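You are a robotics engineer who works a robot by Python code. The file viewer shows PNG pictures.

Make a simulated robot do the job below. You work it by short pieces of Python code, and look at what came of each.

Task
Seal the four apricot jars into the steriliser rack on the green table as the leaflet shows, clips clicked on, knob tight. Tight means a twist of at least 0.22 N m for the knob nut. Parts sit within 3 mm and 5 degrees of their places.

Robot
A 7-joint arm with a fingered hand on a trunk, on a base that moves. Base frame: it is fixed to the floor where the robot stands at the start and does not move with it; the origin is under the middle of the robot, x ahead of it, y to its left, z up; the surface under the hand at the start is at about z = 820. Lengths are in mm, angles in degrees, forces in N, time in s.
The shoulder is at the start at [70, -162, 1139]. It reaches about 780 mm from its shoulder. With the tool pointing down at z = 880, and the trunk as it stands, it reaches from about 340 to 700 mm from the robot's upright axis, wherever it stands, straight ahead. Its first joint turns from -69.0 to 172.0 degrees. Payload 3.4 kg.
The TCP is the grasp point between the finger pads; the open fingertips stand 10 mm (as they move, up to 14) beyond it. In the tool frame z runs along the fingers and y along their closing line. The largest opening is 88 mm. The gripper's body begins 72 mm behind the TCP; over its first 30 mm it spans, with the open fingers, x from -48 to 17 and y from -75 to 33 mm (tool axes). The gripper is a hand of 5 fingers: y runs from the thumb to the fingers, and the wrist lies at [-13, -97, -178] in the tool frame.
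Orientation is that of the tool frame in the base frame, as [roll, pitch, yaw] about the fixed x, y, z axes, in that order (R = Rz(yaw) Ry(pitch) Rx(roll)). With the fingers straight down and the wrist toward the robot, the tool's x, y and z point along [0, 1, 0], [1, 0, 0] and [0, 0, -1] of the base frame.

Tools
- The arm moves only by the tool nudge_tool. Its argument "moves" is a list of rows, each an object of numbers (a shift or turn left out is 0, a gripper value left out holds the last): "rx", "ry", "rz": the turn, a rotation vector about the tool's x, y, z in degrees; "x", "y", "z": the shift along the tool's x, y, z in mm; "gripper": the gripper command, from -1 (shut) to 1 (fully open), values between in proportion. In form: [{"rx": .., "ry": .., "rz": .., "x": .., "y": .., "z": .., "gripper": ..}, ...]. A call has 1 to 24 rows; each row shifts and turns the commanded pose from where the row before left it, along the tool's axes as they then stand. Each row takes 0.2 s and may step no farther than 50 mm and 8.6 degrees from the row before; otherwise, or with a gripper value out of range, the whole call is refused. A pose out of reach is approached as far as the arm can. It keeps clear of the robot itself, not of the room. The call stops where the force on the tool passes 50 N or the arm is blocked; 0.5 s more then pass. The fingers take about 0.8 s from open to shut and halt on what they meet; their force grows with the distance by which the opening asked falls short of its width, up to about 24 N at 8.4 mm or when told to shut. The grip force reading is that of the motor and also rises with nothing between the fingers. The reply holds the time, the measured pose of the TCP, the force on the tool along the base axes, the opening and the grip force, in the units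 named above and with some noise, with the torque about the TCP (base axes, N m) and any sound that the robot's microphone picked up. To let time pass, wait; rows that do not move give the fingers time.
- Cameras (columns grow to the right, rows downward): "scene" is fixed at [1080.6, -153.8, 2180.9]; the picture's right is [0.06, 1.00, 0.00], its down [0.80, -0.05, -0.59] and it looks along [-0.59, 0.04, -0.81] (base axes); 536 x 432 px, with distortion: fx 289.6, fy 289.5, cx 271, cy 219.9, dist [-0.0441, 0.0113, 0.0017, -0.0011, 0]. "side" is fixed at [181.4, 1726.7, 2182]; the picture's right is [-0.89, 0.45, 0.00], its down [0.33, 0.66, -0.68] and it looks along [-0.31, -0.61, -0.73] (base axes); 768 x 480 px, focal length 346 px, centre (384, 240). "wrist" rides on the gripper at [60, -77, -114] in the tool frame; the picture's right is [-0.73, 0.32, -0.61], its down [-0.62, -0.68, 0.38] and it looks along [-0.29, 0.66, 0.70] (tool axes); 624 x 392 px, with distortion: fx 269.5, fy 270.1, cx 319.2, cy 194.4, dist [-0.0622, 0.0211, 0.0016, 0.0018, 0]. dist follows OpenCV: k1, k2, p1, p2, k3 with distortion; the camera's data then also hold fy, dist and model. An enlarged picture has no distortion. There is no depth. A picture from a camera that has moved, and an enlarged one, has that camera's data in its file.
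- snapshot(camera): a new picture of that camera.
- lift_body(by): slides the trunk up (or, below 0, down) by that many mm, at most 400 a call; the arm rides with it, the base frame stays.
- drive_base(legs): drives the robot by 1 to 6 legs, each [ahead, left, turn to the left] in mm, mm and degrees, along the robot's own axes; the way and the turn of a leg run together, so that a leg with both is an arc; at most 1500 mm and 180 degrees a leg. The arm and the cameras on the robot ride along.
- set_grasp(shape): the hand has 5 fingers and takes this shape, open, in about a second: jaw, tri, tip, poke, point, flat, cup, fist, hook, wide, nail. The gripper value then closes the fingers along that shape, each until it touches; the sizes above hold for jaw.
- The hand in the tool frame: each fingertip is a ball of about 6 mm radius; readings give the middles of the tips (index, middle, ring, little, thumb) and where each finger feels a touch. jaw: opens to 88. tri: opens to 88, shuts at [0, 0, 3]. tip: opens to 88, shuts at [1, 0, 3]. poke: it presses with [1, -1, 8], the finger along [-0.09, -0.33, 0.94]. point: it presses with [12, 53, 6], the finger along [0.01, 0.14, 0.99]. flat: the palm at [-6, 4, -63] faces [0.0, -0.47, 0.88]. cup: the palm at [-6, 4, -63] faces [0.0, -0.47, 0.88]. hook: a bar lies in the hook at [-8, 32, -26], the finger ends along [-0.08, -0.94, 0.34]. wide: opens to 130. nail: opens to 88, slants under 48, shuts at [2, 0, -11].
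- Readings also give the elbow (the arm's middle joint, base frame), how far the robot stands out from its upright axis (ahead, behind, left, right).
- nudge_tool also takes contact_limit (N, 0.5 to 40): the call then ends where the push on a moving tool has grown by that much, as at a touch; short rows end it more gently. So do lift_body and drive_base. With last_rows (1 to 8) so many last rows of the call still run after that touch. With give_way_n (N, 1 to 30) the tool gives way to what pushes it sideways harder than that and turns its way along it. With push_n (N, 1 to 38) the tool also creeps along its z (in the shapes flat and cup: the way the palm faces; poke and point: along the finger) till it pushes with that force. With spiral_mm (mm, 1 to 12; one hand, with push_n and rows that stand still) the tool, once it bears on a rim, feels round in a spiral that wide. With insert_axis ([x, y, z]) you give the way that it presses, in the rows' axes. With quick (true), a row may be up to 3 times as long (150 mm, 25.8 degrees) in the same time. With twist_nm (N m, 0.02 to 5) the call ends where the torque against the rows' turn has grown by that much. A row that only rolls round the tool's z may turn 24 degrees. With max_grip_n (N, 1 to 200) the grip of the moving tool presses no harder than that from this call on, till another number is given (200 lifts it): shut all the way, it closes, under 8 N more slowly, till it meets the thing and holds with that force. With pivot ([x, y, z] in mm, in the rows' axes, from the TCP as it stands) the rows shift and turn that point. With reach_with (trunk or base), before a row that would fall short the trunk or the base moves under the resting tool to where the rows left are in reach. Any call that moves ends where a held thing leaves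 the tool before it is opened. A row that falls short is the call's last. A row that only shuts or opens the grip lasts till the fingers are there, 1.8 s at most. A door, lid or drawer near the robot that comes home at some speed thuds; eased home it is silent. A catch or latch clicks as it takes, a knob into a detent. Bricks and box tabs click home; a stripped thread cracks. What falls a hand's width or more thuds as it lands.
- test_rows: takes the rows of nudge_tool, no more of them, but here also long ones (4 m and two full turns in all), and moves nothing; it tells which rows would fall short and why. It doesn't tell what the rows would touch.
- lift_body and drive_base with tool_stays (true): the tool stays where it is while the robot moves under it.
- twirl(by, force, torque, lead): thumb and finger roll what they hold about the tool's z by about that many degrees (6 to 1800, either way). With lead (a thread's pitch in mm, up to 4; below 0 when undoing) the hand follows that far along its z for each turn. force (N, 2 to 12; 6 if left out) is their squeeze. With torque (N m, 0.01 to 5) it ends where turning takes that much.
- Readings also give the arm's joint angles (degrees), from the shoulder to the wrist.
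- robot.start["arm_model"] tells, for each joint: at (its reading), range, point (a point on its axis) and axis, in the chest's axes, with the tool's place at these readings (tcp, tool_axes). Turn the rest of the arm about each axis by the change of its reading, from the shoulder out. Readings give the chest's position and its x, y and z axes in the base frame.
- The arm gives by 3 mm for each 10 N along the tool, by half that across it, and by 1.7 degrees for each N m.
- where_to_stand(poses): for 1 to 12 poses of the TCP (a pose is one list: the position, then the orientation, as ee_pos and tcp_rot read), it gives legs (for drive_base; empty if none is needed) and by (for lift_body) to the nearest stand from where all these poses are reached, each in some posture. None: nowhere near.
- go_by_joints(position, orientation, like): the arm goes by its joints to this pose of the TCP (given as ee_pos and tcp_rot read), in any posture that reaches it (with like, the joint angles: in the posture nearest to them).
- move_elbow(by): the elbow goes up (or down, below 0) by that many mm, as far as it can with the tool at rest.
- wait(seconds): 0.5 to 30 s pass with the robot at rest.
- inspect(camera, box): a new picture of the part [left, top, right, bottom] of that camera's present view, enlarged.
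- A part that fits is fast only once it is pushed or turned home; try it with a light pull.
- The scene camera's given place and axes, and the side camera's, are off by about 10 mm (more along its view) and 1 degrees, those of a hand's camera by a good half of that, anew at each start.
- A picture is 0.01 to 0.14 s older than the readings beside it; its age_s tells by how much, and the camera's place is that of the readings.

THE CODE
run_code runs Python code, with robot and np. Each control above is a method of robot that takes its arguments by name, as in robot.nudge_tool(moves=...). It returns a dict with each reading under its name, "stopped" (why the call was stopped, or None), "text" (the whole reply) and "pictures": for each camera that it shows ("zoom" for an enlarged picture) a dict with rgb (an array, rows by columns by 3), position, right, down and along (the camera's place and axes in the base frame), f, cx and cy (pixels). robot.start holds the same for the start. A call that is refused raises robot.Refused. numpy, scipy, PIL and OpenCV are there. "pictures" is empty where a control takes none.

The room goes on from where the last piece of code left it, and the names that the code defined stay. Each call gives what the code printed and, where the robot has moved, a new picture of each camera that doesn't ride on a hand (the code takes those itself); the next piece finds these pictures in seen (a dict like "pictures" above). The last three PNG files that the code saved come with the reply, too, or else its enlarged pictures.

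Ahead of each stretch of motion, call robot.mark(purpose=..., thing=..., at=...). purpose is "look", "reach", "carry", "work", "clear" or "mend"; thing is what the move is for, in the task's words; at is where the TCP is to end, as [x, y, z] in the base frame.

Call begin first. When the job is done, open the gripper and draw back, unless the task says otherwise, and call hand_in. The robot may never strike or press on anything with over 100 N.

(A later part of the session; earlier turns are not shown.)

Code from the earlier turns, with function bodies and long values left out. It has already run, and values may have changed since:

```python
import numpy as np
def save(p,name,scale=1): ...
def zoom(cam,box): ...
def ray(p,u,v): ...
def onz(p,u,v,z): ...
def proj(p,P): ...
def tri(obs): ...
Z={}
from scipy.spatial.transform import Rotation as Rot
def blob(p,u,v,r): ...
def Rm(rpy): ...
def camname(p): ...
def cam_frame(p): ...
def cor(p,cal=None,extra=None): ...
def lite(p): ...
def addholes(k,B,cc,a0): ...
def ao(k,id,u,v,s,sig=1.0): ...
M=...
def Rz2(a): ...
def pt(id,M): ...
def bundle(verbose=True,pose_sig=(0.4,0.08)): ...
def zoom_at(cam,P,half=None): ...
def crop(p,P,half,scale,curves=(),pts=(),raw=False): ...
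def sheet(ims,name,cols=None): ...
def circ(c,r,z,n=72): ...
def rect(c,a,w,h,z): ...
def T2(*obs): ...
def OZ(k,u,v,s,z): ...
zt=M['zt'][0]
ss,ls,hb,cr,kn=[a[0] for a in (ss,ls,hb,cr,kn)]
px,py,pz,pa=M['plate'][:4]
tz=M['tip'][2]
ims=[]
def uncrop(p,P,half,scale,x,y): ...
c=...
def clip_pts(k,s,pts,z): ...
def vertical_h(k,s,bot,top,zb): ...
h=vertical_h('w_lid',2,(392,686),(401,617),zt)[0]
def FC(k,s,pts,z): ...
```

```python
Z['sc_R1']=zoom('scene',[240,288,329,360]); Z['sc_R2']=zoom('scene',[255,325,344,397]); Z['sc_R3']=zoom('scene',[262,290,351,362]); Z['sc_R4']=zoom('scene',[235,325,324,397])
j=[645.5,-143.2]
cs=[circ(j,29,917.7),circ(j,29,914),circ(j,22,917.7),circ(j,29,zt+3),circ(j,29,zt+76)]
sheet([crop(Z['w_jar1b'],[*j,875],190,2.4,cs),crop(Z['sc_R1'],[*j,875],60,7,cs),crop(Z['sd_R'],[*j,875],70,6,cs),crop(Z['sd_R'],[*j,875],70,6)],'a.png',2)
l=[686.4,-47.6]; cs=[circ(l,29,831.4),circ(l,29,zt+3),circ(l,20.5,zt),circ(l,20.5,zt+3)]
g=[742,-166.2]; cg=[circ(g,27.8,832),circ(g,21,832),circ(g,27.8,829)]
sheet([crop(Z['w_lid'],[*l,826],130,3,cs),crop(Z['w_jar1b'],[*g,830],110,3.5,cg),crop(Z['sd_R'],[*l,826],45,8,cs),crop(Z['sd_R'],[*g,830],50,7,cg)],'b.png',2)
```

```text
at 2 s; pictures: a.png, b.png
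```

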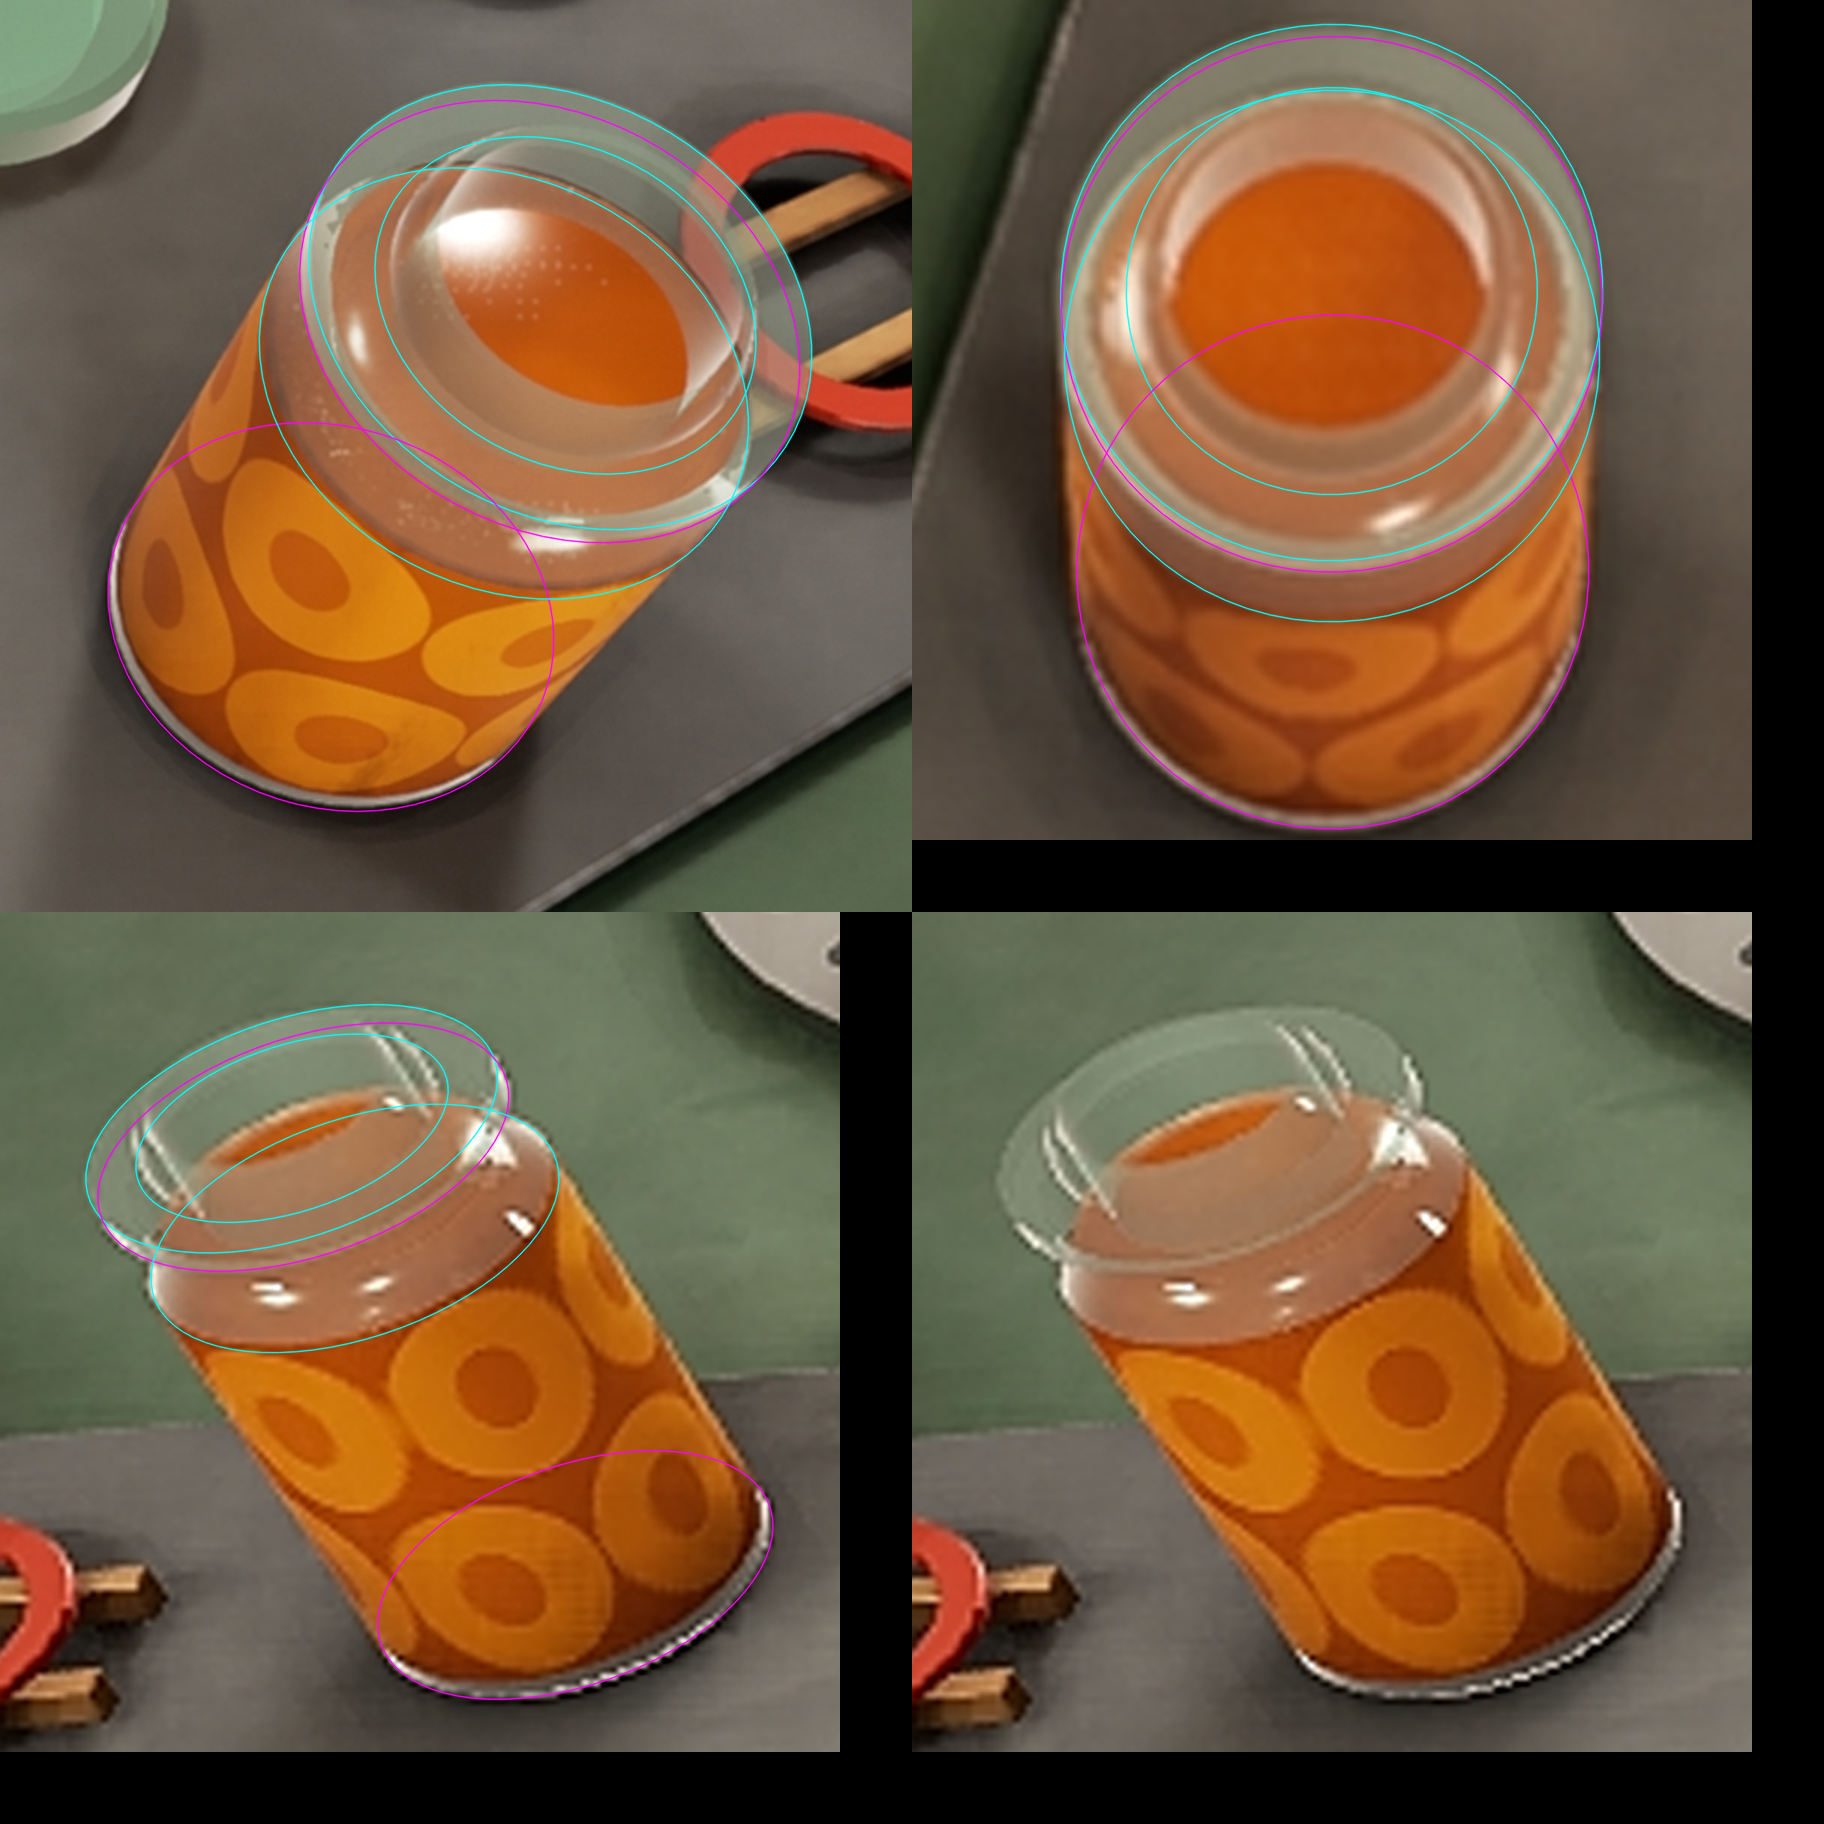

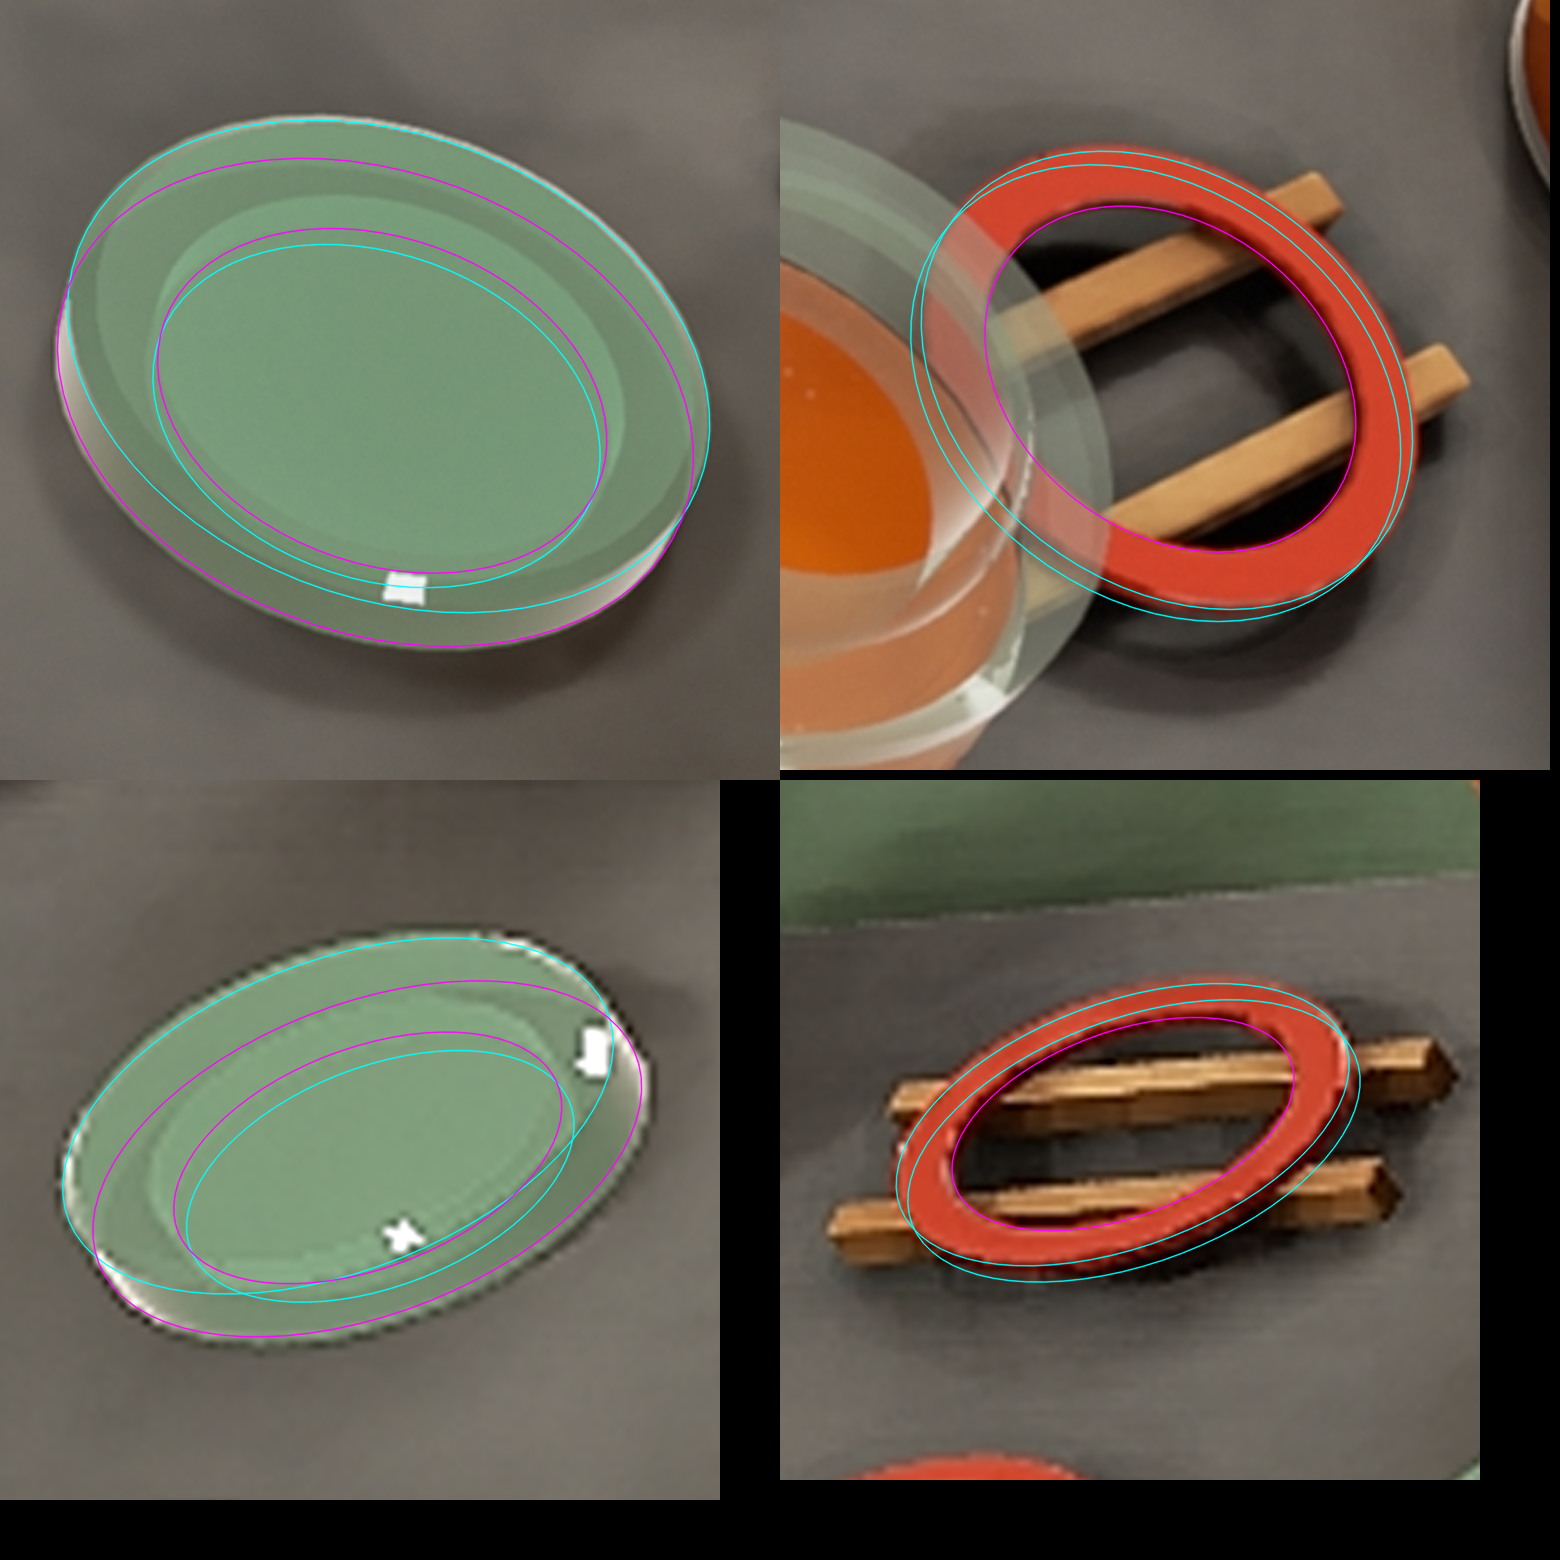

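```python
jars=[OZ('sc_R',u,v,2.5,917.5) for u,v in[(417,232),(308,651),(717,787),(1005,484)]]
seals=[OZ('sc_R',u,v,2.5,832) for u,v in[(376,487),(561,547),(748,608),(941,671)]]
lids=[OZ('sc_R',u,v,2.5,831.5) for u,v in[(609,364),(790,420),(887,277),(486,709)]]
clips=[OZ('sc_R',u,v,2.5,854) for u,v in[(657,181),(1044,342),(859,771),(921,933)]]
print(np.array(jars),np.array(seals),np.array(lids),np.array(clips),sep='\n')
tc=[OZ('sc_L',497,64,2.5,815),OZ('sc_R',1256,36,2.5,815)]; print('table front corners',tc)
U=Rz2(-19.15); print([ (U.T@t[:2]).round(0) for t in tc])
AM=robot.start['arm_model']; Q0=np.array(AM['at']); QR=np.array(AM['range']); JP=np.array(AM['point']); JA=np.array(AM['axis']); JA/=np.linalg.norm(JA,axis=1)[:,None]
TC0=np.array(AM['tcp']); TR0=np.array(AM['tool_axes']).T
def rod(a,t):
    K=np.array([[0,-a[2],a[1]],[a[2],0,-a[0]],[-a[1],a[0],0]]); return np.eye(3)+np.sin(t)*K+(1-np.cos(t))*K@K
def fk(q,full=False):
    R=np.eye(3); t=np.zeros(3); ps=[]; ax=[]
    for i in range(7):
        ps.append(R@JP[i]+t); ax.append(R@JA[i])
        Ri=rod(JA[i],np.radians(q[i]-Q0[i])); t=R@(JP[i]-Ri@JP[i])+t; R=R@Ri
    return (R@TC0+t,R@TR0,np.array(ps),np.array(ax)) if full else (R@TC0+t,R@TR0)
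def RT(th,tilt=0,pitch=0):
    # th: heading of the tool's y; tilt: lean about the tool's y (wrist to the tool's -x side); pitch: about the tool's x
    R=np.array([[0,1,0],[1,0,0],[0,0,-1.]]).T
    return Rot.from_euler('z',th,degrees=True).as_matrix()@R@Rot.from_euler('y',tilt,degrees=True).as_matrix()@Rot.from_euler('x',pitch,degrees=True).as_matrix()
print('up in tool',RT(0,30).T@[0,0,1])
def ik(P,R,stance,q0=None,iters=60):
    x,y,h,zc_=stance; Rb=Rot.from_euler('z',h,degrees=True).as_matrix()
    p=Rb.T@(np.array(P)-[x,y,zc_]); Rt=Rb.T@R; q=np.array(Q0 if q0 is None else q0,float)
    mid=QR.mean(1); half=(QR[:,1]-QR[:,0])/2
    for it in range(iters):
        pp,RR,ps,ax=fk(q,True); e=np.r_[(p-pp)/300,Rot.from_matrix(Rt@RR.T).as_rotvec()]
        J=np.r_[np.cross(ax,pp-ps).T/300,ax.T]; Ji=J.T@np.linalg.inv(J@J.T+1e-3*np.eye(6))
        s=(q-mid)/half; g=-np.sign(s)*np.abs(s)**5*0.25
        dq=Ji@e+(np.eye(7)-Ji@J)@g*(it<iters-10); dq*=min(1,0.3/np.abs(dq).max()); q=np.clip(q+np.degrees(dq),QR[:,0],QR[:,1])
    err=np.linalg.norm(e[:3])*300+np.degrees(np.linalg.norm(e[3:]))*3
    return q,err,np.minimum(q-QR[:,0],QR[:,1]-q).min()
for tl in (0,30):
  for zc_ in (1139,1239,1339):
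    print(tl,zc_,[(th,int(ik([514,-335,900],RT(th,tl),(0,0,0,zc_))[2]),int(ik([514,-335,900],RT(th,tl),(0,0,0,zc_))[1])) for th in range(-120,151,30)])
```

```text
[[ 645.5 -143.7  917.5]
 [ 831.6 -197.9  917.5]
 [ 892.6  -21.6  917.5]
 [ 772.6  123.6  917.5]]
[[ 741.7 -166.9  832. ]
 [ 772.8  -78.   832. ]
 [ 803.7    9.8  832. ]
 [ 834.8   98.3  832. ]]
[[ 686.7  -48.2  831.5]
 [ 717.4   40.   831.5]
 [ 648.1   98.2  831.5]
 [ 842.9 -117.6  831.5]]
[[601.6 -18.3 854. ]
 [690.5 168.  854. ]
 [879.1  50.5 854. ]
 [944.3  69.5 854. ]]
table front corners [array([ 106.6, -859.9,  815. ]), array([518., 323., 815.])]
[array([ 383., -777.]), array([383., 475.])]
up in tool [ 0.5        0.        -0.8660254]
0 1139 [(-120, 0, 43), (-90, 0, 1), (-60, 2, 0), (-30, 12, 0), (0, 31, 0), (30, 0, 86), (60, 0, 241), (90, 0, 535), (120, 0, 608), (150, 0, 675)]
0 1239 [(-120, 0, 5), (-90, 2, 0), (-60, 7, 0), (-30, 20, 0), (0, 34, 0), (30, 0, 112), (60, 0, 291), (90, 0, 509), (120, 1, 626), (150, 0, 806)]
0 1339 [(-120, 0, 0), (-90, 8, 0), (-60, 16, 0), (-30, 9, 0), (0, 24, 0), (30, 0, 173), (60, 0, 388), (90, 0, 488), (120, 0, 624), (150, 0, 831)]
30 1139 [(-120, 0, 15), (-90, 0, 6), (-60, 14, 0), (-30, 37, 0), (0, 0, 0), (30, 0, 149), (60, 0, 381), (90, 2, 480), (120, 1, 583), (150, 1, 671)]
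30 1239 [(-120, 0, 0), (-90, 2, 0), (-60, 0, 0), (-30, 24, 0), (0, 0, 37), (30, 0, 211), (60, 0, 339), (90, 0, 452), (120, 2, 573), (150, 1, 675)]
30 1339 [(-120, 3, 0), (-90, 10, 0), (-60, 0, 60), (-30, 25, 0), (0, 0, 117), (30, 0, 256), (60, 0, 372), (90, 0, 474), (120, 2, 585), (150, 2, 689)]
at 2 s; pictures: none, as the robot has not moved
```

```python
def fkb(q):
    n=len(q); R=np.tile(np.eye(3),(n,1,1)); t=np.zeros((n,3)); ps=[];ax=[]
    for i in range(7):
        ps.append(R@JP[i]+t); ax.append(R@JA[i])
        a=JA[i];K=np.array([[0,-a[2],a[1]],[a[2],0,-a[0]],[-a[1],a[0],0]]); th=np.radians(q[:,i]-Q0[i])[:,None,None]
        Ri=np.eye(3)+np.sin(th)*K+(1-np.cos(th))*(K@K); t=np.einsum('nij,nj->ni',R,JP[i]-Ri@JP[i])+t; R=R@Ri
    return R@TC0+t,R@TR0,np.stack(ps,1),np.stack(ax,1)
def ikb(Ps,Rs,st,q0=None,iters=70):
    Ps=np.array(Ps,float);Rs=np.array(Rs);st=np.broadcast_to(np.array(st,float),(len(Ps),4))
    Rb=Rot.from_euler('z',st[:,2:3],degrees=True).as_matrix()
    p=np.einsum('nji,nj->ni',Rb,Ps-st[:,[0,1,3]]); Rt=Rb.transpose(0,2,1)@Rs
    q=np.array(np.broadcast_to([90,60,-75,80,-90,60,-100] if q0 is None else q0,(len(Ps),7)),float)
    for it in range(iters):
        pp,RR,ps,ax=fkb(q); e=np.c_[(p-pp)/300,Rot.from_matrix(Rt@RR.transpose(0,2,1)).as_rotvec()]
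        J=np.concatenate([np.cross(ax,pp[:,None]-ps)/300,ax],2).transpose(0,2,1); Ji=J.transpose(0,2,1)@np.linalg.inv(J@J.transpose(0,2,1)+5e-4*np.eye(6))
        g=0.25*(np.exp(-(q-QR[:,0])/15)-np.exp(-(QR[:,1]-q)/15))*(it<iters-8)
        dq=(Ji@e[:,:,None]+(np.eye(7)-Ji@J)@g[:,:,None])[:,:,0]; dq*=np.minimum(1,0.3/np.abs(dq).max(1))[:,None]; q=np.clip(q+np.degrees(dq),QR[:,0],QR[:,1])
    err=np.linalg.norm(e[:,:3],axis=1)*300+np.degrees(np.linalg.norm(e[:,3:],axis=1))*3
    mg=np.minimum(q-QR[:,0],QR[:,1]-q); mg[:,3]=np.minimum(mg[:,3],q[:,3]-22)
    return q,err,np.where(err>2,-err,mg.min(1))
import itertools,time
def scan(T,grid,top=8):
    Ps=[t[0] for g in grid for t in T]; Rs=[RT(*t[1]) for t in T]*len(grid)
    st=[[*(U@[g[0],g[1]]),g[2],g[3]] for g in grid for t in T]
    q,e,m=ikb(Ps,Rs,st); m=m.reshape(len(grid),-1)
    for i in np.argsort(-m.min(1))[:top]: print(grid[i],(U@grid[i][:2]).round(0),m[i].round(0))
TA=[([304,-772,845],(-45,30)),([241,-685,895],(-45,0)),([419,-810,833],(-19.5,25)),([419,-810,833],(-19.5,0)),([314,-574,832],(-21,0)),([216,-792,845],(-45,0)),([514,-335,1010],(6.5,25)),([514,-335,850],(6.5,25)),([514,-335,1060],(0,0)),([514,-335,980],(-60,0)),([514,-335,980],(30,0))]
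t0=time.time()
scan(TA,list(itertools.product([40,80],[-200,-260,-320,-380],[-20,0,20],[1139,1220,1300]))); print(time.time()-t0)
Z['sc_floor']=zoom('scene',[90,90,330,290]); save(Z['sc_floor'],'a.png',2)
Z['sd_floor']=zoom('side',[190,90,470,340]); save(Z['sd_floor'],'b.png',1.6)
```

```text
(40, -320, 0, 1139) [ -67. -315.] [ 20.  -9. -30.  30.   6.  15.  36.  39.  21.   2.  32.]
(40, -380, 0, 1139) [ -87. -372.] [  5. -54.   8.  39.   2.  10.  36.  40.  21. -14.  31.]
(80, -320, -20, 1139) [ -29. -329.] [ 19.  -7.  -4.  36.   6.  16.  33.  32.  18. -55.  26.]
(40, -380, 20, 1220) [ -87. -372.] [  6. -35. -48.  15. -57.   0.  35.  22.  17.   2.  32.]
(80, -320, -20, 1220) [ -29. -329.] [ 22.   2. -58.  39. -11.   2.  33.  29.  18. -55.  25.]
(40, -320, 20, 1139) [ -67. -315.] [ 14. -23. -58.  36.  -7.   8.  29.  31.  12.   0.  26.]
(80, -260, -20, 1139) [ -10. -272.] [ 38.   4. -65.  18.   9.  22.  39.  42.  26.   5.  28.]
(80, -320, 0, 1220) [ -29. -329.] [-53. -29. -58.  31. -66. -16.  36.  22.  21.   5.  34.]
0.6290264129638672
at 2 s; pictures: a.png, b.png
```

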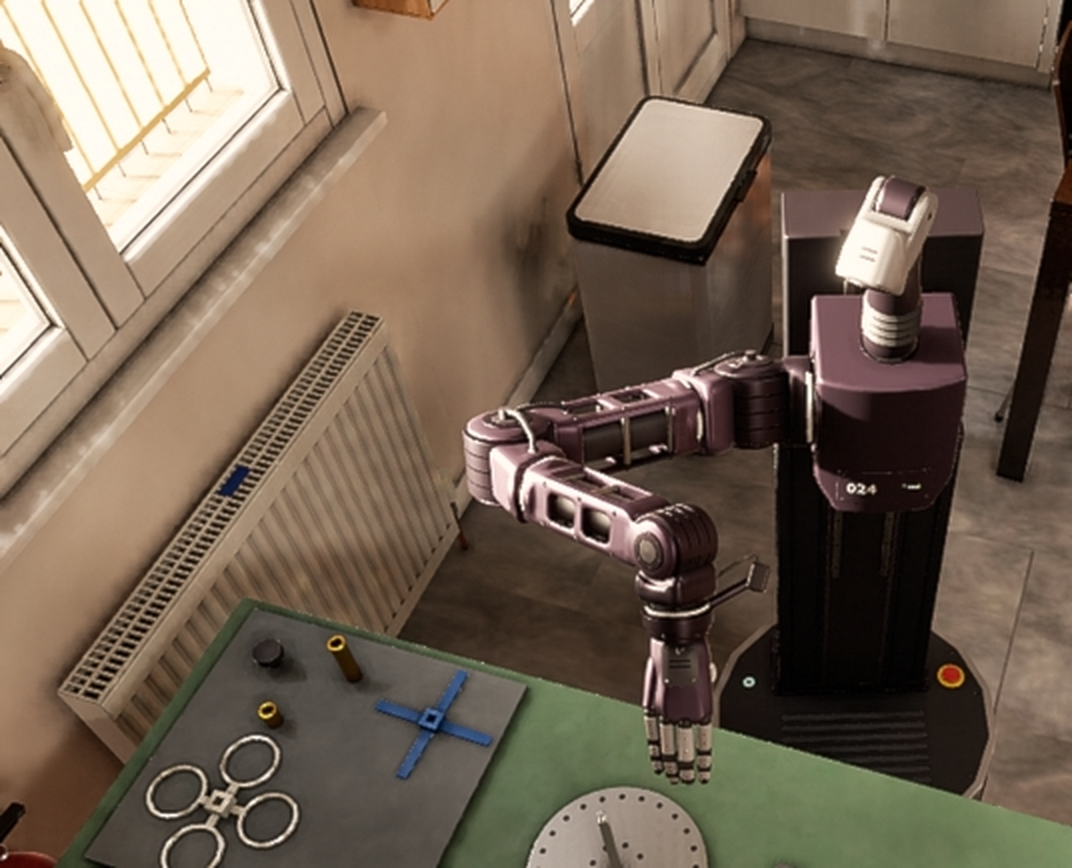

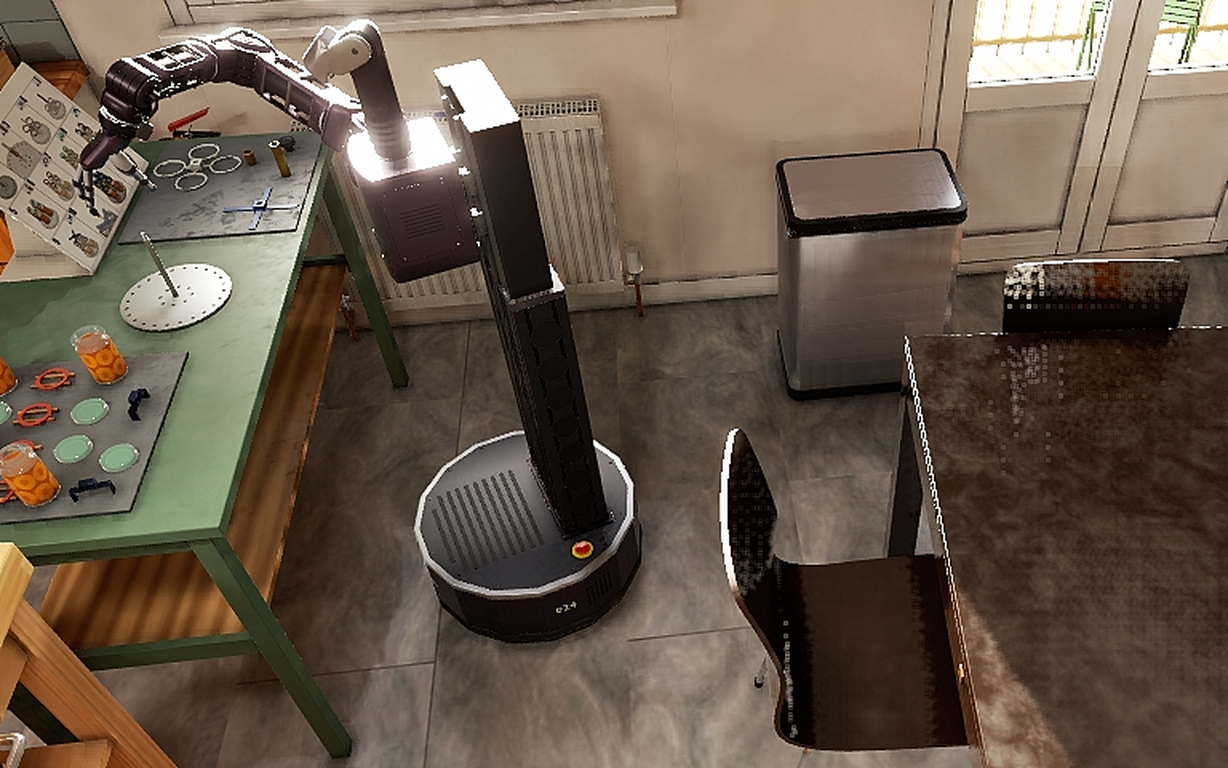

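```python
print('radiator',T2(('sc_floor',380,317,2),('sd_floor',601,113,1.6))); print('sill',T2(('sc_floor',385,113,2),('sd_floor',678,8,1.6)))
for X in (T2(('sc_floor',380,317,2),('sd_floor',601,113,1.6))[0],T2(('sc_floor',385,113,2),('sd_floor',678,8,1.6))[0]): print(U.T@X[:2])
SEEDS=[[90,60,-75,80,-90,60,-100],[120,59,-95,108,-96,70,-129],[60,30,-20,70,-40,20,-40],[100,80,-110,70,-60,60,-60],[40,60,-50,60,-120,40,-140]]
def ikm(Ps,Rs,st):
    o=[ikb(Ps,Rs,st,s) for s in SEEDS]; m=np.array([a[2] for a in o]); b=m.argmax(0); i=np.arange(len(Ps))
    return np.array([a[0] for a in o])[b,i],None,m[b,i]
def scan(T,grid,top=8):
    Ps=[t[0] for g in grid for t in T]; Rs=[RT(*t[1]) for t in T]*len(grid)
    st=[[*(U@[g[0],g[1]]),g[2],g[3]] for g in grid for t in T]
    q,e,m=ikm(Ps,Rs,st); m=m.reshape(len(grid),-1); o=np.argsort(-m.min(1))
    for i in o[:top]: print(grid[i],(U@grid[i][:2]).round(0),m[i].round(0))
    return q.reshape(len(grid),-1,7)[o[0]]
TA=[([304,-772,845],(-45,25)),([241,-685,895],(-45,0)),([419,-810,833],(-19.5,25)),([419,-810,833],(-19.5,0)),([314,-574,832],(-21,0)),([216,-792,845],(-45,0)),([514,-335,1010],(6.5,25)),([514,-335,850],(6.5,25)),([514,-335,1060],(0,0)),([514,-335,980],(-40,0)),([514,-335,980],(30,0))]
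q=scan(TA,list(itertools.product([0,40,80],[-200,-260,-320,-380],[-40,-20,0],[1139,1220,1300]))); print(q.round(0))
def pose6(P,R): return [float(a) for a in np.r_[P,Rot.from_matrix(R).as_euler('xyz',degrees=True)].round(1)]
print(robot.where_to_stand(poses=[pose6(t[0],RT(*t[1])) for t in TA])['text'])
```

```text
radiator (array([-550.8, -807.8,  716.1]), [array([0.2, 0.4]), array([ 0.1, -0.3])])
sill (array([-776.2, -770.3,  965.5]), [array([0., 0.]), array([ 0., -0.])])
[-255.32773198 -943.78452482]
[-480.5563623  -982.30041874]
(40, -260, -20, 1139) [ -48. -259.] [42.  8. 10. 28. 14. 26. 40. 38. 25. 12. 32.]
(0, -320, 0, 1139) [-105. -302.] [31.  7. 28. 27. 12. 20. 38. 48. 22.  9. 30.]
(80, -320, 0, 1300) [ -29. -329.] [39.  7. 23. 36. 18. 26. 29. 39. 21. 10. 32.]
(80, -260, -20, 1220) [ -10. -272.] [38.  7. 14. 32.  8. 25. 43. 37. 26. 12. 33.]
(80, -260, 0, 1220) [ -10. -272.] [31.  6. 27. 37. 13. 21. 33. 32. 20. 11. 35.]
(80, -200, -20, 1139) [  10. -215.] [42. 11.  6. 30. 12. 31. 40. 47. 26. 15. 33.]
(40, -260, 0, 1139) [ -48. -259.] [38.  6. 27. 33.  8. 23. 37. 41. 21. 11. 30.]
(80, -200, 0, 1139) [  10. -215.] [37.  9. 20. 38.  6. 26. 28. 34. 18. 10. 29.]
[[  35.   77.  -53.   98. -122.   34. -116.]
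 [  92.   80. -108.  132. -139.   73.  -92.]
 [  59.   41.  -43.   32.   94.  -56.  -22.]
 [  55.   46.  -48.   60.   59.  -53.    5.]
 [  77.   59. -105.  126. -150.   67.  -94.]
 [  32.   87.  -54.  112. -138.   52. -110.]
 [ 100.   17. -100.   83.  -89.   41. -129.]
 [  77.   15.  -96.   77. -109.   35. -129.]
 [ 119.    4. -112.   81.  -91.   56. -119.]
 [ 115.  -11. -123.   73.  -92.   69.  -76.]
 [  99.   11. -100.   80.   86.  -49.   23.]]
legs: [[150.0, -375.0, 0.0]]
by: 200.0
at 2 s; pictures: scene, side
```

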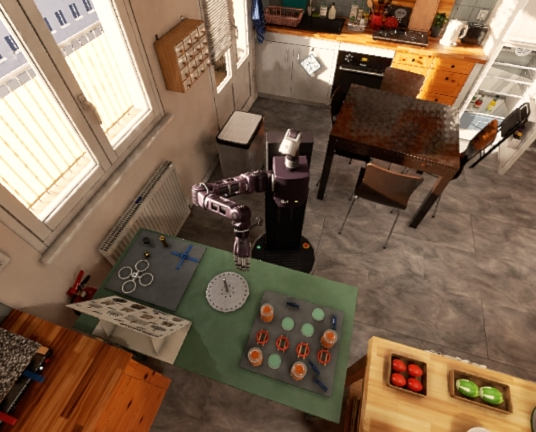

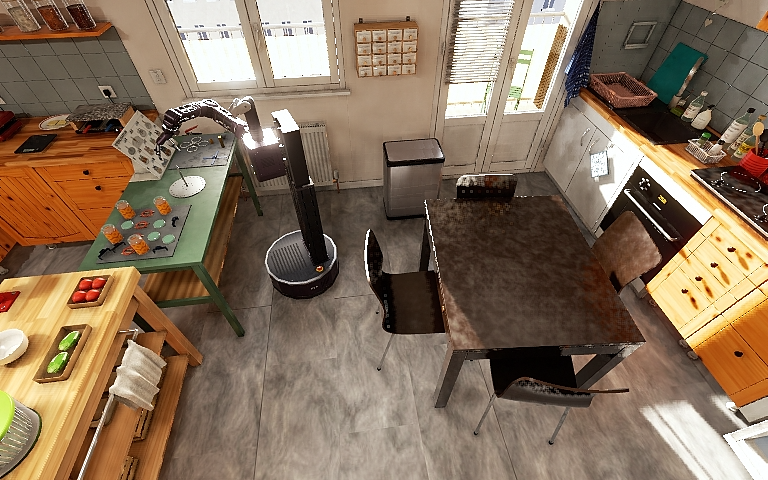

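```python
def ikm(Ps,Rs,st):
    o=[ikb(Ps,Rs,st,s) for s in SEEDS]; m=np.array([np.where((a[0][:,4]<10)&(a[0][:,6]<40),a[2],-99) for a in o]); b=m.argmax(0); i=np.arange(len(Ps))
    return np.array([a[0] for a in o])[b,i],None,m[b,i]
TA=[([304,-772,845],(-45,25)),([241,-685,895],(-65,0)),([419,-810,833],(-19.5,20)),([314,-574,832],(-21,0)),([216,-792,845],(-65,0)),([514,-335,1010],(6.5,20)),([514,-335,850],(6.5,20)),([514,-335,1060],(0,0)),([514,-335,980],(-30,0)),([514,-335,980],(30,0))]
q=scan(TA,list(itertools.product([0,40,80],[-220,-270,-320,-380],[-40,-20,0],[1139,1220,1300]))); print(q.round(0))
TB=[([645,-144,905],(0,0)),([832,-198,905],(-10,0)),([893,-22,905],(0,0)),([773,124,905],(10,0)),([742,-167,831],(-75,0)),([835,98,831],(40,0)),([843,-118,829],(0,0)),([602,-18,848],(70,0)),([690,168,848],(-3,0)),([879,50,848],(31,0)),([944,70,848],(43,0)),([576,-328,905],(-40,0)),([452,-342,905],(-40,0)),([521,-397,940],(6.5,0)),([576,-328,940],(6.5,0)),([452,-342,940],(6.5,0)),([507,-273,940],(6.5,0))]
q=scan(TB,list(itertools.product([40,90],[60,120,180,240,300],[-20,0,20,40],[1060,1139,1220]))); print(q.round(0))
```

```text
(40, -320, 0, 1300) [ -67. -315.] [24.  7.  6. 17. 13. 37. 27. 24. 14. 39.]
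(80, -270, 0, 1300) [ -13. -281.] [27.  2. 10. 23. 15. 29. 16. 20. 12. 31.]
(80, -320, -20, 1300) [ -29. -329.] [18.  1. 10. 15. 12. 30. 21. 18.  6. 23.]
(80, -320, 0, 1300) [ -29. -329.] [24.  1. 25. 18. 14. 28. 14. 21. 12. 32.]
(40, -380, 0, 1300) [ -87. -372.] [13.  0. 21. 14.  8. 39. 28. 24. 13. 38.]
(80, -380, 0, 1300) [ -49. -385.] [13. -7. 35. 14. 10. 30. 16. 22. 11. 36.]
(40, -320, 0, 1139) [ -67. -315.] [ 19.   0. -10.   6.  17.  34.  37.  21.  13.  32.]
(0, -380, 0, 1300) [-125. -359.] [ 14.   2. -11.  14.  11.  42.   2.  26.  15.  21.]
[[ -25.   48.   10.   88. -140.   28. -128.]
 [  78.  -16.  134.  124.   -6.  -49.  -85.]
 [  55.   51. -128.   28. -144.  -31.  -72.]
 [ -14.   20.   -1.  111.   -0.  -64.   33.]
 [  27.  -10.   86.  104.  -12.  -61.  -27.]
 [  81.   32. -102.   90. -127.   39. -103.]
 [  55.   23.  -88.   64. -137.   27. -118.]
 [ 100.   20. -118.   92. -122.   57.  -92.]
 [  93.    7. -126.   78. -119.   67.  -63.]
 [  83.   26. -108.   84. -122.   38. -133.]]
(40, 60, 20, 1060) [57. 44.] [ 14.   3. -58.  26.   2. -99. -10. -99.  19. -99. -99.  29.  11. -53.   1. -15.  17.]
(40, 60, 20, 1139) [57. 44.] [ 23.  -1. -63.  31.   7. -99. -18. -99.  21. -99. -99.  31.  12. -58.   4.  12.  19.]
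(40, 120, 0, 1060) [ 77. 100.] [ 25. -31. -80.  18.   4. -99. -86. -99.  22. -99. -99.  16.  20. -75. -22. -30.  10.]
(40, 120, -20, 1060) [ 77. 100.] [ 32. -99. -99. -99. -48. -99. -99. -99. -57. -99. -99.  20.  12. -73. -29. -14.  12.]
(40, 60, 40, 1220) [57. 44.] [ 22.  12. -40.  36.  15. -99. -12. -99.  22. -99. -99.  28.   7.  28.  27.  10.  12.]
(40, 60, 40, 1139) [57. 44.] [ 30.  17. -16.  28.   5. -99.  16. -99.  16. -99. -99.  34.   2.  19.  16.   9.   5.]
(40, 60, 40, 1060) [57. 44.] [ 29.  21. -16.  21. -27. -99.  14. -99.  12. -99. -99.  33.  15.  10. -36.   3.   1.]
(40, 60, 20, 1220) [57. 44.] [ 26. -18. -89.  22.   4. -99. -47. -99.  26. -99. -99.  29.  17. -67.  15.  26.  23.]
[[ 108.   80. -106.  109. -116.   67. -125.]
 [  82.   24.   39.   25.  -30.  -67.  -10.]
 [  83.   13.   24.   19.  -19.  -64.   -1.]
 [ 101.   24. -110.   54.  -99.   55. -133.]
 [ 102.   40. -133.   56.  -98.   79.  -67.]
 [  83.    9.  -45.    2.   64.  -54.  -35.]
 [  78.   23.   16.   12.   -7.  -54.   -7.]
 [  81.   70.  -86.  102.  100.  -52.  -23.]
 [ 103.   20. -121.   77. -111.   62.  -90.]
 [  77.   19.  -39.   24.   48.  -61.  -17.]
 [  79.   19.  -60.   19.   74.  -60.  -32.]
 [ 119.    6.  109.  111.  -71.  -41.  -73.]
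 [ 132.   13.  104.  133.  -59.  -47. -108.]
 [  91.  116.  -79.   96.  -85.   65. -172.]
 [  62.  109.  -61.  101.  -86.   54. -171.]
 [  85.  130.  -77.  119.  -85.   60. -172.]
 [  56.  123.  -60.  123.  -90.   46. -155.]]
at 2 s; pictures: none, as the robot has not moved
```

```python
SH=JP[1].copy(); WR=JP[5].copy(); WT=TR0.T@(WR-TC0); print('wrist in tool',WT)
def rodb(a,t):
    K=np.array([[0,-a[2],a[1]],[a[2],0,-a[0]],[-a[1],a[0],0]]); t=t[...,None,None]; return np.eye(3)+np.sin(t)*K+(1-np.cos(t))*(K@K)
_q4=np.linspace(2,144,285); _W=rodb(JA[3],np.radians(_q4-Q0[3]))@(WR-JP[3])+JP[3]; _D=np.linalg.norm(_W-SH,axis=1); print(_D.max(),_q4[_D.argmax()],_D[-1])
def sang(a,u,v):
    u=u-(u@a)[...,None]*a; v=v-(v@a)[...,None]*a; return np.arctan2(np.cross(u,v)@a,(u*v).sum(-1))
def dec(R,a1,a2,a3,sgn):
    A=a1@a3; B=a1@np.cross(a2,a3); C=np.clip((R@a3)@a1/np.hypot(A,B),-1,1); t2=np.arctan2(B,A)+sgn*np.arccos(C)
    R2=rodb(a2,t2); t1=sang(a1,R2@a3,R@a3); t3=-sang(a3,R2.swapaxes(-1,-2)@a1,R.swapaxes(-1,-2)@a1); return np.stack([t1,t2,t3],-1)
SG=[s for s in(1,-1) if np.abs(np.sin(dec(np.eye(3)[None],*JA[:3],s)/2)).max()<.01][0],[s for s in(1,-1) if np.abs(np.sin(dec(np.eye(3)[None],*JA[4:],s)/2)).max()<.01][0]
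PSI=np.radians(np.arange(0,360,4.))
def ikx(Ps,Rs,st,allsol=False):
    Ps=np.array(Ps,float);Rs=np.array(Rs);st=np.broadcast_to(np.array(st,float),(len(Ps),4))
    Rb=Rot.from_euler('z',st[:,2:3],degrees=True).as_matrix()
    p=np.einsum('nji,nj->ni',Rb,Ps-st[:,[0,1,3]]); Rt=Rb.transpose(0,2,1)@Rs
    W=p+Rt@WT-SH; D=np.linalg.norm(W,axis=1); i0=_D.argmax(); q4=np.interp(-D,-_D[i0:],_q4[i0:])
    R4=rodb(JA[3],np.radians(q4-Q0[3])); W0=R4@(WR-JP[3])+JP[3]-SH
    def fr(w,ref):
        w=w/np.linalg.norm(w,axis=1)[:,None]; e=ref-(w*ref).sum(1)[:,None]*w; e/=np.linalg.norm(e,axis=1)[:,None]; return np.stack([w,e,np.cross(w,e)],-1)
    F0=fr(W0,JP[3]-SH); F1=fr(W,np.array([0,0,1.]))
    Rs_=F1[:,None]@rodb(np.array([1.,0,0]),PSI)[None]@F0.transpose(0,2,1)[:,None]
    qa=dec(Rs_,*JA[:3],SG[0]); Rw=(Rs_@R4[:,None]).swapaxes(-1,-2)@(Rt@TR0.T)[:,None]; qb=dec(Rw,*JA[4:],SG[1])
    q=np.degrees(np.concatenate([qa,np.broadcast_to(np.radians(q4-Q0[3])[:,None,None],qa.shape[:2]+(1,)),qb],-1))+Q0
    mid=QR.mean(1); q=(q-mid+180)%360-180+mid
    mg=np.minimum(q-QR[:,0],QR[:,1]-q); mg[...,3]=np.minimum(mg[...,3],np.minimum((_D.max()-D-12)/1.5,(D-_D[-1])/3)[:,None])
    el=(Rs_@(JP[3]-SH))+SH
    m=mg.min(-1); m=np.minimum(m,(-el[...,1]-130)/3+np.maximum(0,el[...,0]-200)/3); m=np.minimum(m,(el[...,2]+st[:,3:4]-1000)/3)
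    if allsol: return q,m
    b=m.argmax(1); i=np.arange(len(Ps)); return q[i,b],el[i,b],m[i,b]
ikm=ikx
print(ikx([[500.8,-222.1,1127.4]],[RT(0)],(1,-3,0,1139)))
q=scan(TA,list(itertools.product([0,40,80],[-220,-270,-320,-380],[-40,-20,0],[1139,1220,1300]))); print(q.round(0))
q=scan(TB,list(itertools.product([40,90],[60,120,180,240,300],[-20,0,20,40],[1060,1139,1220]))); print(q.round(0))
```

```text
wrist in tool [ -12.60592  -96.87675 -177.83281]
572.8602248050786 11.5 234.82923442917698
(array([[ 146.23555685,   53.38998026, -130.6365552 ,  108.97688454,  -86.6144759 ,   62.84353189, -129.24974749]]), array([[ 196.73803826, -394.16066156,  158.18681247]]), array([16.3634448]))
(0, -320, 0, 1139) [-105. -302.] [19.  9. 18. 13. 22. 37. 35. 25. 15. 20.]
(80, -220, -20, 1139) [   3. -234.] [39.  8. 11. 11. 22. 40. 37. 30. 19. 26.]
(40, -270, 0, 1139) [ -51. -268.] [16.  4. 21.  8. 20. 36. 37. 22. 14. 30.]
(80, -220, 0, 1139) [   3. -234.] [23.  3. 22.  4. 22. 29. 30. 22. 13. 31.]
(40, -220, 0, 1139) [ -34. -221.] [18. 10.  3. 11. 25. 35. 37. 21. 13. 26.]
(0, -380, 0, 1139) [-125. -359.] [21.  3. 19. 11. 15. 38. 35. 25. 14. 18.]
(80, -220, 0, 1220) [   3. -234.] [17.  6.  4.  3. 11. 29. 23. 21. 12. 32.]
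(40, -270, -20, 1139) [ -51. -268.] [36.  3.  7. 14. 15. 37. 34. 25. 14. 16.]
[[ -47.   71.   32.  105. -130.   38. -108.]
 [ 113.  -13.  130.  135.  149.   37.   90.]
 [  89.   28.  128.   55.  115.   63.  105.]
 [  88.   72. -119.  129. -151.   68.  -81.]
 [  85.   -1.  112.  120.  142.   57.  107.]
 [ 106.   30. -110.   83.  -92.   42. -122.]
 [  87.   28. -112.   78. -113.   29. -112.]
 [ 121.   17. -121.   79.  -90.   56. -116.]
 [ 116.    5. -132.   75.  -92.   64.  -81.]
 [ 106.   25. -114.   79.  -89.   43. -152.]]
(90, 240, 40, 1060) [164. 197.] [ 21.  27.  34.  25.  28.  21.  31.  18.  10.  23. -11.  24.   7. -14.  -4. -12.  -2.]
(90, 180, 40, 1060) [144. 141.] [ 23.  37.  34.  20.  26.  21.  31.  21.   7.  25. -18.  29.  13.  -8.   5.  -7.   5.]
(90, 240, 40, 1139) [164. 197.] [ 25.  25.  31.  25.  17.  18.  26.  24.  10.  21. -18.  27.  10.  -5.   1.  -4.  -0.]
(90, 300, 20, 1060) [183. 254.] [ 28.  15.  28.  22.  19.  17.  27.  21.   9.  21. -23.  32.  21.  -6.  10.  -1.   9.]
(90, 180, 40, 1139) [144. 141.] [ 24.  33.  33.  22.  18.  20.  28.  24.   9.  23. -24.  31.  14.  -2.  10.  -2.   7.]
(90, 120, 40, 1060) [124.  84.] [ 19.  36.  28.  16.  28.  23.  31.  21.   9.  25. -28.  28.  17.   2.  11.   0.  10.]
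(90, 300, 40, 1139) [183. 254.] [ 20.  11.  31.  25.  20.  17.  23.  18.  10.  23. -15.  22.   2. -28.  -3.  -9.  -3.]
(90, 240, 20, 1060) [164. 197.] [ 27.  25.  25.  23.  22.  19.  28.  17.  13.  22. -29.  35.  24.   6.  16.   5.  13.]
[[ 146.   37.   87.  114.   98.   60.   55.]
 [ 123.   50.  101.   61.   89.   52.  109.]
 [ 117.   30.  112.   69.   90.   47.  112.]
 [ 129.    3.  122.  114.  110.   43.   80.]
 [ 126.   37.  119.   93.    5.    9. -127.]
 [ 115.   24.  126.   84.  100.   59.   65.]
 [ 114.   45.  116.   71.  100.   48.   90.]
 [ 151.   40.  103.  116.   65.   63.   13.]
 [ 121.  -13.  130.  134.  139.   44.   76.]
 [ 114.   32.  124.   69.   93.   56.   81.]
 [  77.   50.   34.   12. -172.   73.  118.]
 [ 145.   57.   67.   94.  104.   57.   88.]
 [ 161.   66.   41.  100.  108.   74.   74.]
 [ -80.   47.  124.   41.  -94.   94.  120.]
 [ 170.   63.   45.   70.   87.   85.   66.]
 [ -76.   26.  117.   74.  -83.   93.  133.]
 [ 172.   52.   46.   95.   80.   81.   49.]]
at 2 s; pictures: none, as the robot has not moved
```

```python
def ikm(Ps,Rs,st):
    q,m=ikx(Ps,Rs,st,True); m=np.where((q[...,2]<10)&(q[...,4]<10),m,-99); b=m.argmax(1); i=np.arange(len(Ps)); return q[i,b],None,m[i,b]
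q=scan(TA,list(itertools.product([-20,20,60,90],[-220,-270,-320,-380],[-40,-20,0],[1139,1220,1300]))); print(q.round(0))
TB=[([645,-144,905],(0,0)),([832,-198,905],(-10,0)),([893,-22,905],(0,0)),([773,124,905],(10,0)),([742,-167,831],(-75,0)),([773,-78,831],(-75,0)),([804,10,831],(35,0)),([835,98,831],(35,0)),([843,-118,829],(0,0)),([602,-18,848],(-20,0)),([690,168,848],(-3,0)),([879,50,848],(31,0)),([944,70,848],(43,0)),([576,-328,905],(-40,0)),([452,-342,905],(-40,0)),([521,-397,940],(-83.5,0)),([576,-328,940],(-83.5,0)),([452,-342,940],(-83.5,0)),([507,-273,940],(-83.5,0))]
q=scan(TB,list(itertools.product([40,90],[60,120,180,240,300,360],[-40,-20,0,20,40],[1060,1139,1220]))); print(q.round(0))
```

```text
(20, -320, -20, 1139) [ -86. -309.] [28.  3. 11. 17. 11. 26. 24. 16.  6.  9.]
(-20, -380, 0, 1220) [-144. -352.] [17.  0.  6.  7. 14. 33.  7. 27. 10. 13.]
(60, -220, -20, 1139) [ -15. -228.] [38.  1.  0. 14. 19. 40. 36. 29. 20. 19.]
(60, -320, -20, 1139) [ -48. -322.] [25.  0.  8. 12.  9. 30. 28. 18.  8. 23.]
(60, -320, -20, 1220) [ -48. -322.] [20.  0. 15.  1.  9. 30. 25. 19.  8. 24.]
(60, -270, -20, 1139) [ -32. -275.] [35.  0. 18. 12. 14. 38. 36. 25. 15. 22.]
(60, -270, -20, 1220) [ -32. -275.] [30.  4.  0. -1. 10. 38. 34. 26. 14. 29.]
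(90, -380, -20, 1139) [ -40. -388.] [14. -1. 33.  8. -0. 21. 20.  9. -1. 16.]
[[  65.   73.  -88.  103. -136.   36.  -93.]
 [ 119.   48. -144.  130. -127.   77.  -47.]
 [  90.   40. -134.   48.  -16.   26.  152.]
 [  97.   40. -128.  122. -147.   63.  -73.]
 [ 102.   70. -130.  117. -140.   70.  -71.]
 [  94.    3.  -90.   67.  -97.   52. -132.]
 [  78.    1.  -98.   61. -108.   37. -132.]
 [ 108.   -7.  -98.   61.  -98.   65. -127.]
 [ 103.  -17. -109.   55. -104.   74.  -94.]
 [  96.   -2.  -98.   61.  -90.   50. -163.]]
(90, 360, -20, 1060) [203. 311.] [  2. -38. -31.  31.  15.  13.   4.  -0. -25.  21.  26. -31. -82.  21.  13.  14.  11.   2.   1.]
(90, 360, -20, 1139) [203. 311.] [  4. -39. -33.  36.   6.   6.  -5.  -9. -33.  21.  25. -38. -88.  25.  17.  21.  16.   9.   6.]
(90, 300, -20, 1060) [183. 254.] [ 17. -30. -35.  34.  13.   8.   2.  -8. -22.  20.  26. -37. -89.  25.  16.  10.   8.  -2.  -1.]
(90, 300, -20, 1139) [183. 254.] [ 23. -32. -36.  34.   7.  -0.  -6. -17. -30.  20.  26. -43. -94.  34.  31.  15.  12.   4.   4.]
(90, 240, -20, 1060) [164. 197.] [ 30. -27. -43.  25.  12.  -2.  -3. -20. -23.  18.  21. -46. -99.  23.  14.   6.   6.  -3.  -1.]
(40, 60, -40, 1060) [57. 44.] [  9. -99. -99. -97. -93. -99. -99. -99. -99.  -2. -84. -99. -99.  26.  22.   9.   2.  11.  10.]
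(40, 60, -40, 1220) [57. 44.] [  2. -99. -99. -99. -99. -99. -99. -99. -99. -18. -81. -99. -99.  22.  24.  14.  -3.  11.  10.]
(40, 60, -40, 1139) [57. 44.] [  9. -99. -99. -98. -99. -99. -99. -99. -99.  -3. -83. -99. -99.  27.  23.  12.   3.  11.  10.]
[[ 103.   61. -104.   90.  -90.   51. -170.]
 [  97.   13. -174.   12.    9.   52.  152.]
 [  97.   -3. -176.   12.    9.   51.  159.]
 [ 109.   19. -116.   82.  -92.   42. -141.]
 [ 100.   22. -131.   52.  -98.   64.  -88.]
 [ 100.   11. -133.   51.  -94.   68.  -80.]
 [  99.   12. -141.   40.   -9.   44.  119.]
 [  97.    0. -144.   34.   -8.   42.  128.]
 [  90.    8. -168.   12.    9.   46.  145.]
 [ 109.   55. -121.  123. -128.   60.  -98.]
 [ 109.   18. -121.  109. -122.   53.  -91.]
 [  92.   -4. -160.   12.   10.   56.  126.]
 [  92.   -6. -156.   12.    9.   61.  116.]
 [ 113.   66. -122.   71.  -94.   50. -151.]
 [ 133.   89. -130.   87. -102.   58. -159.]
 [ 118.   60. -128.   58. -104.   67. -116.]
 [ 122.   52. -135.   68. -102.   70. -101.]
 [ 140.   78. -139.   90. -116.   79. -105.]
 [ 139.   66. -144.   98. -110.   80.  -88.]]
at 2 s; pictures: none, as the robot has not moved
```

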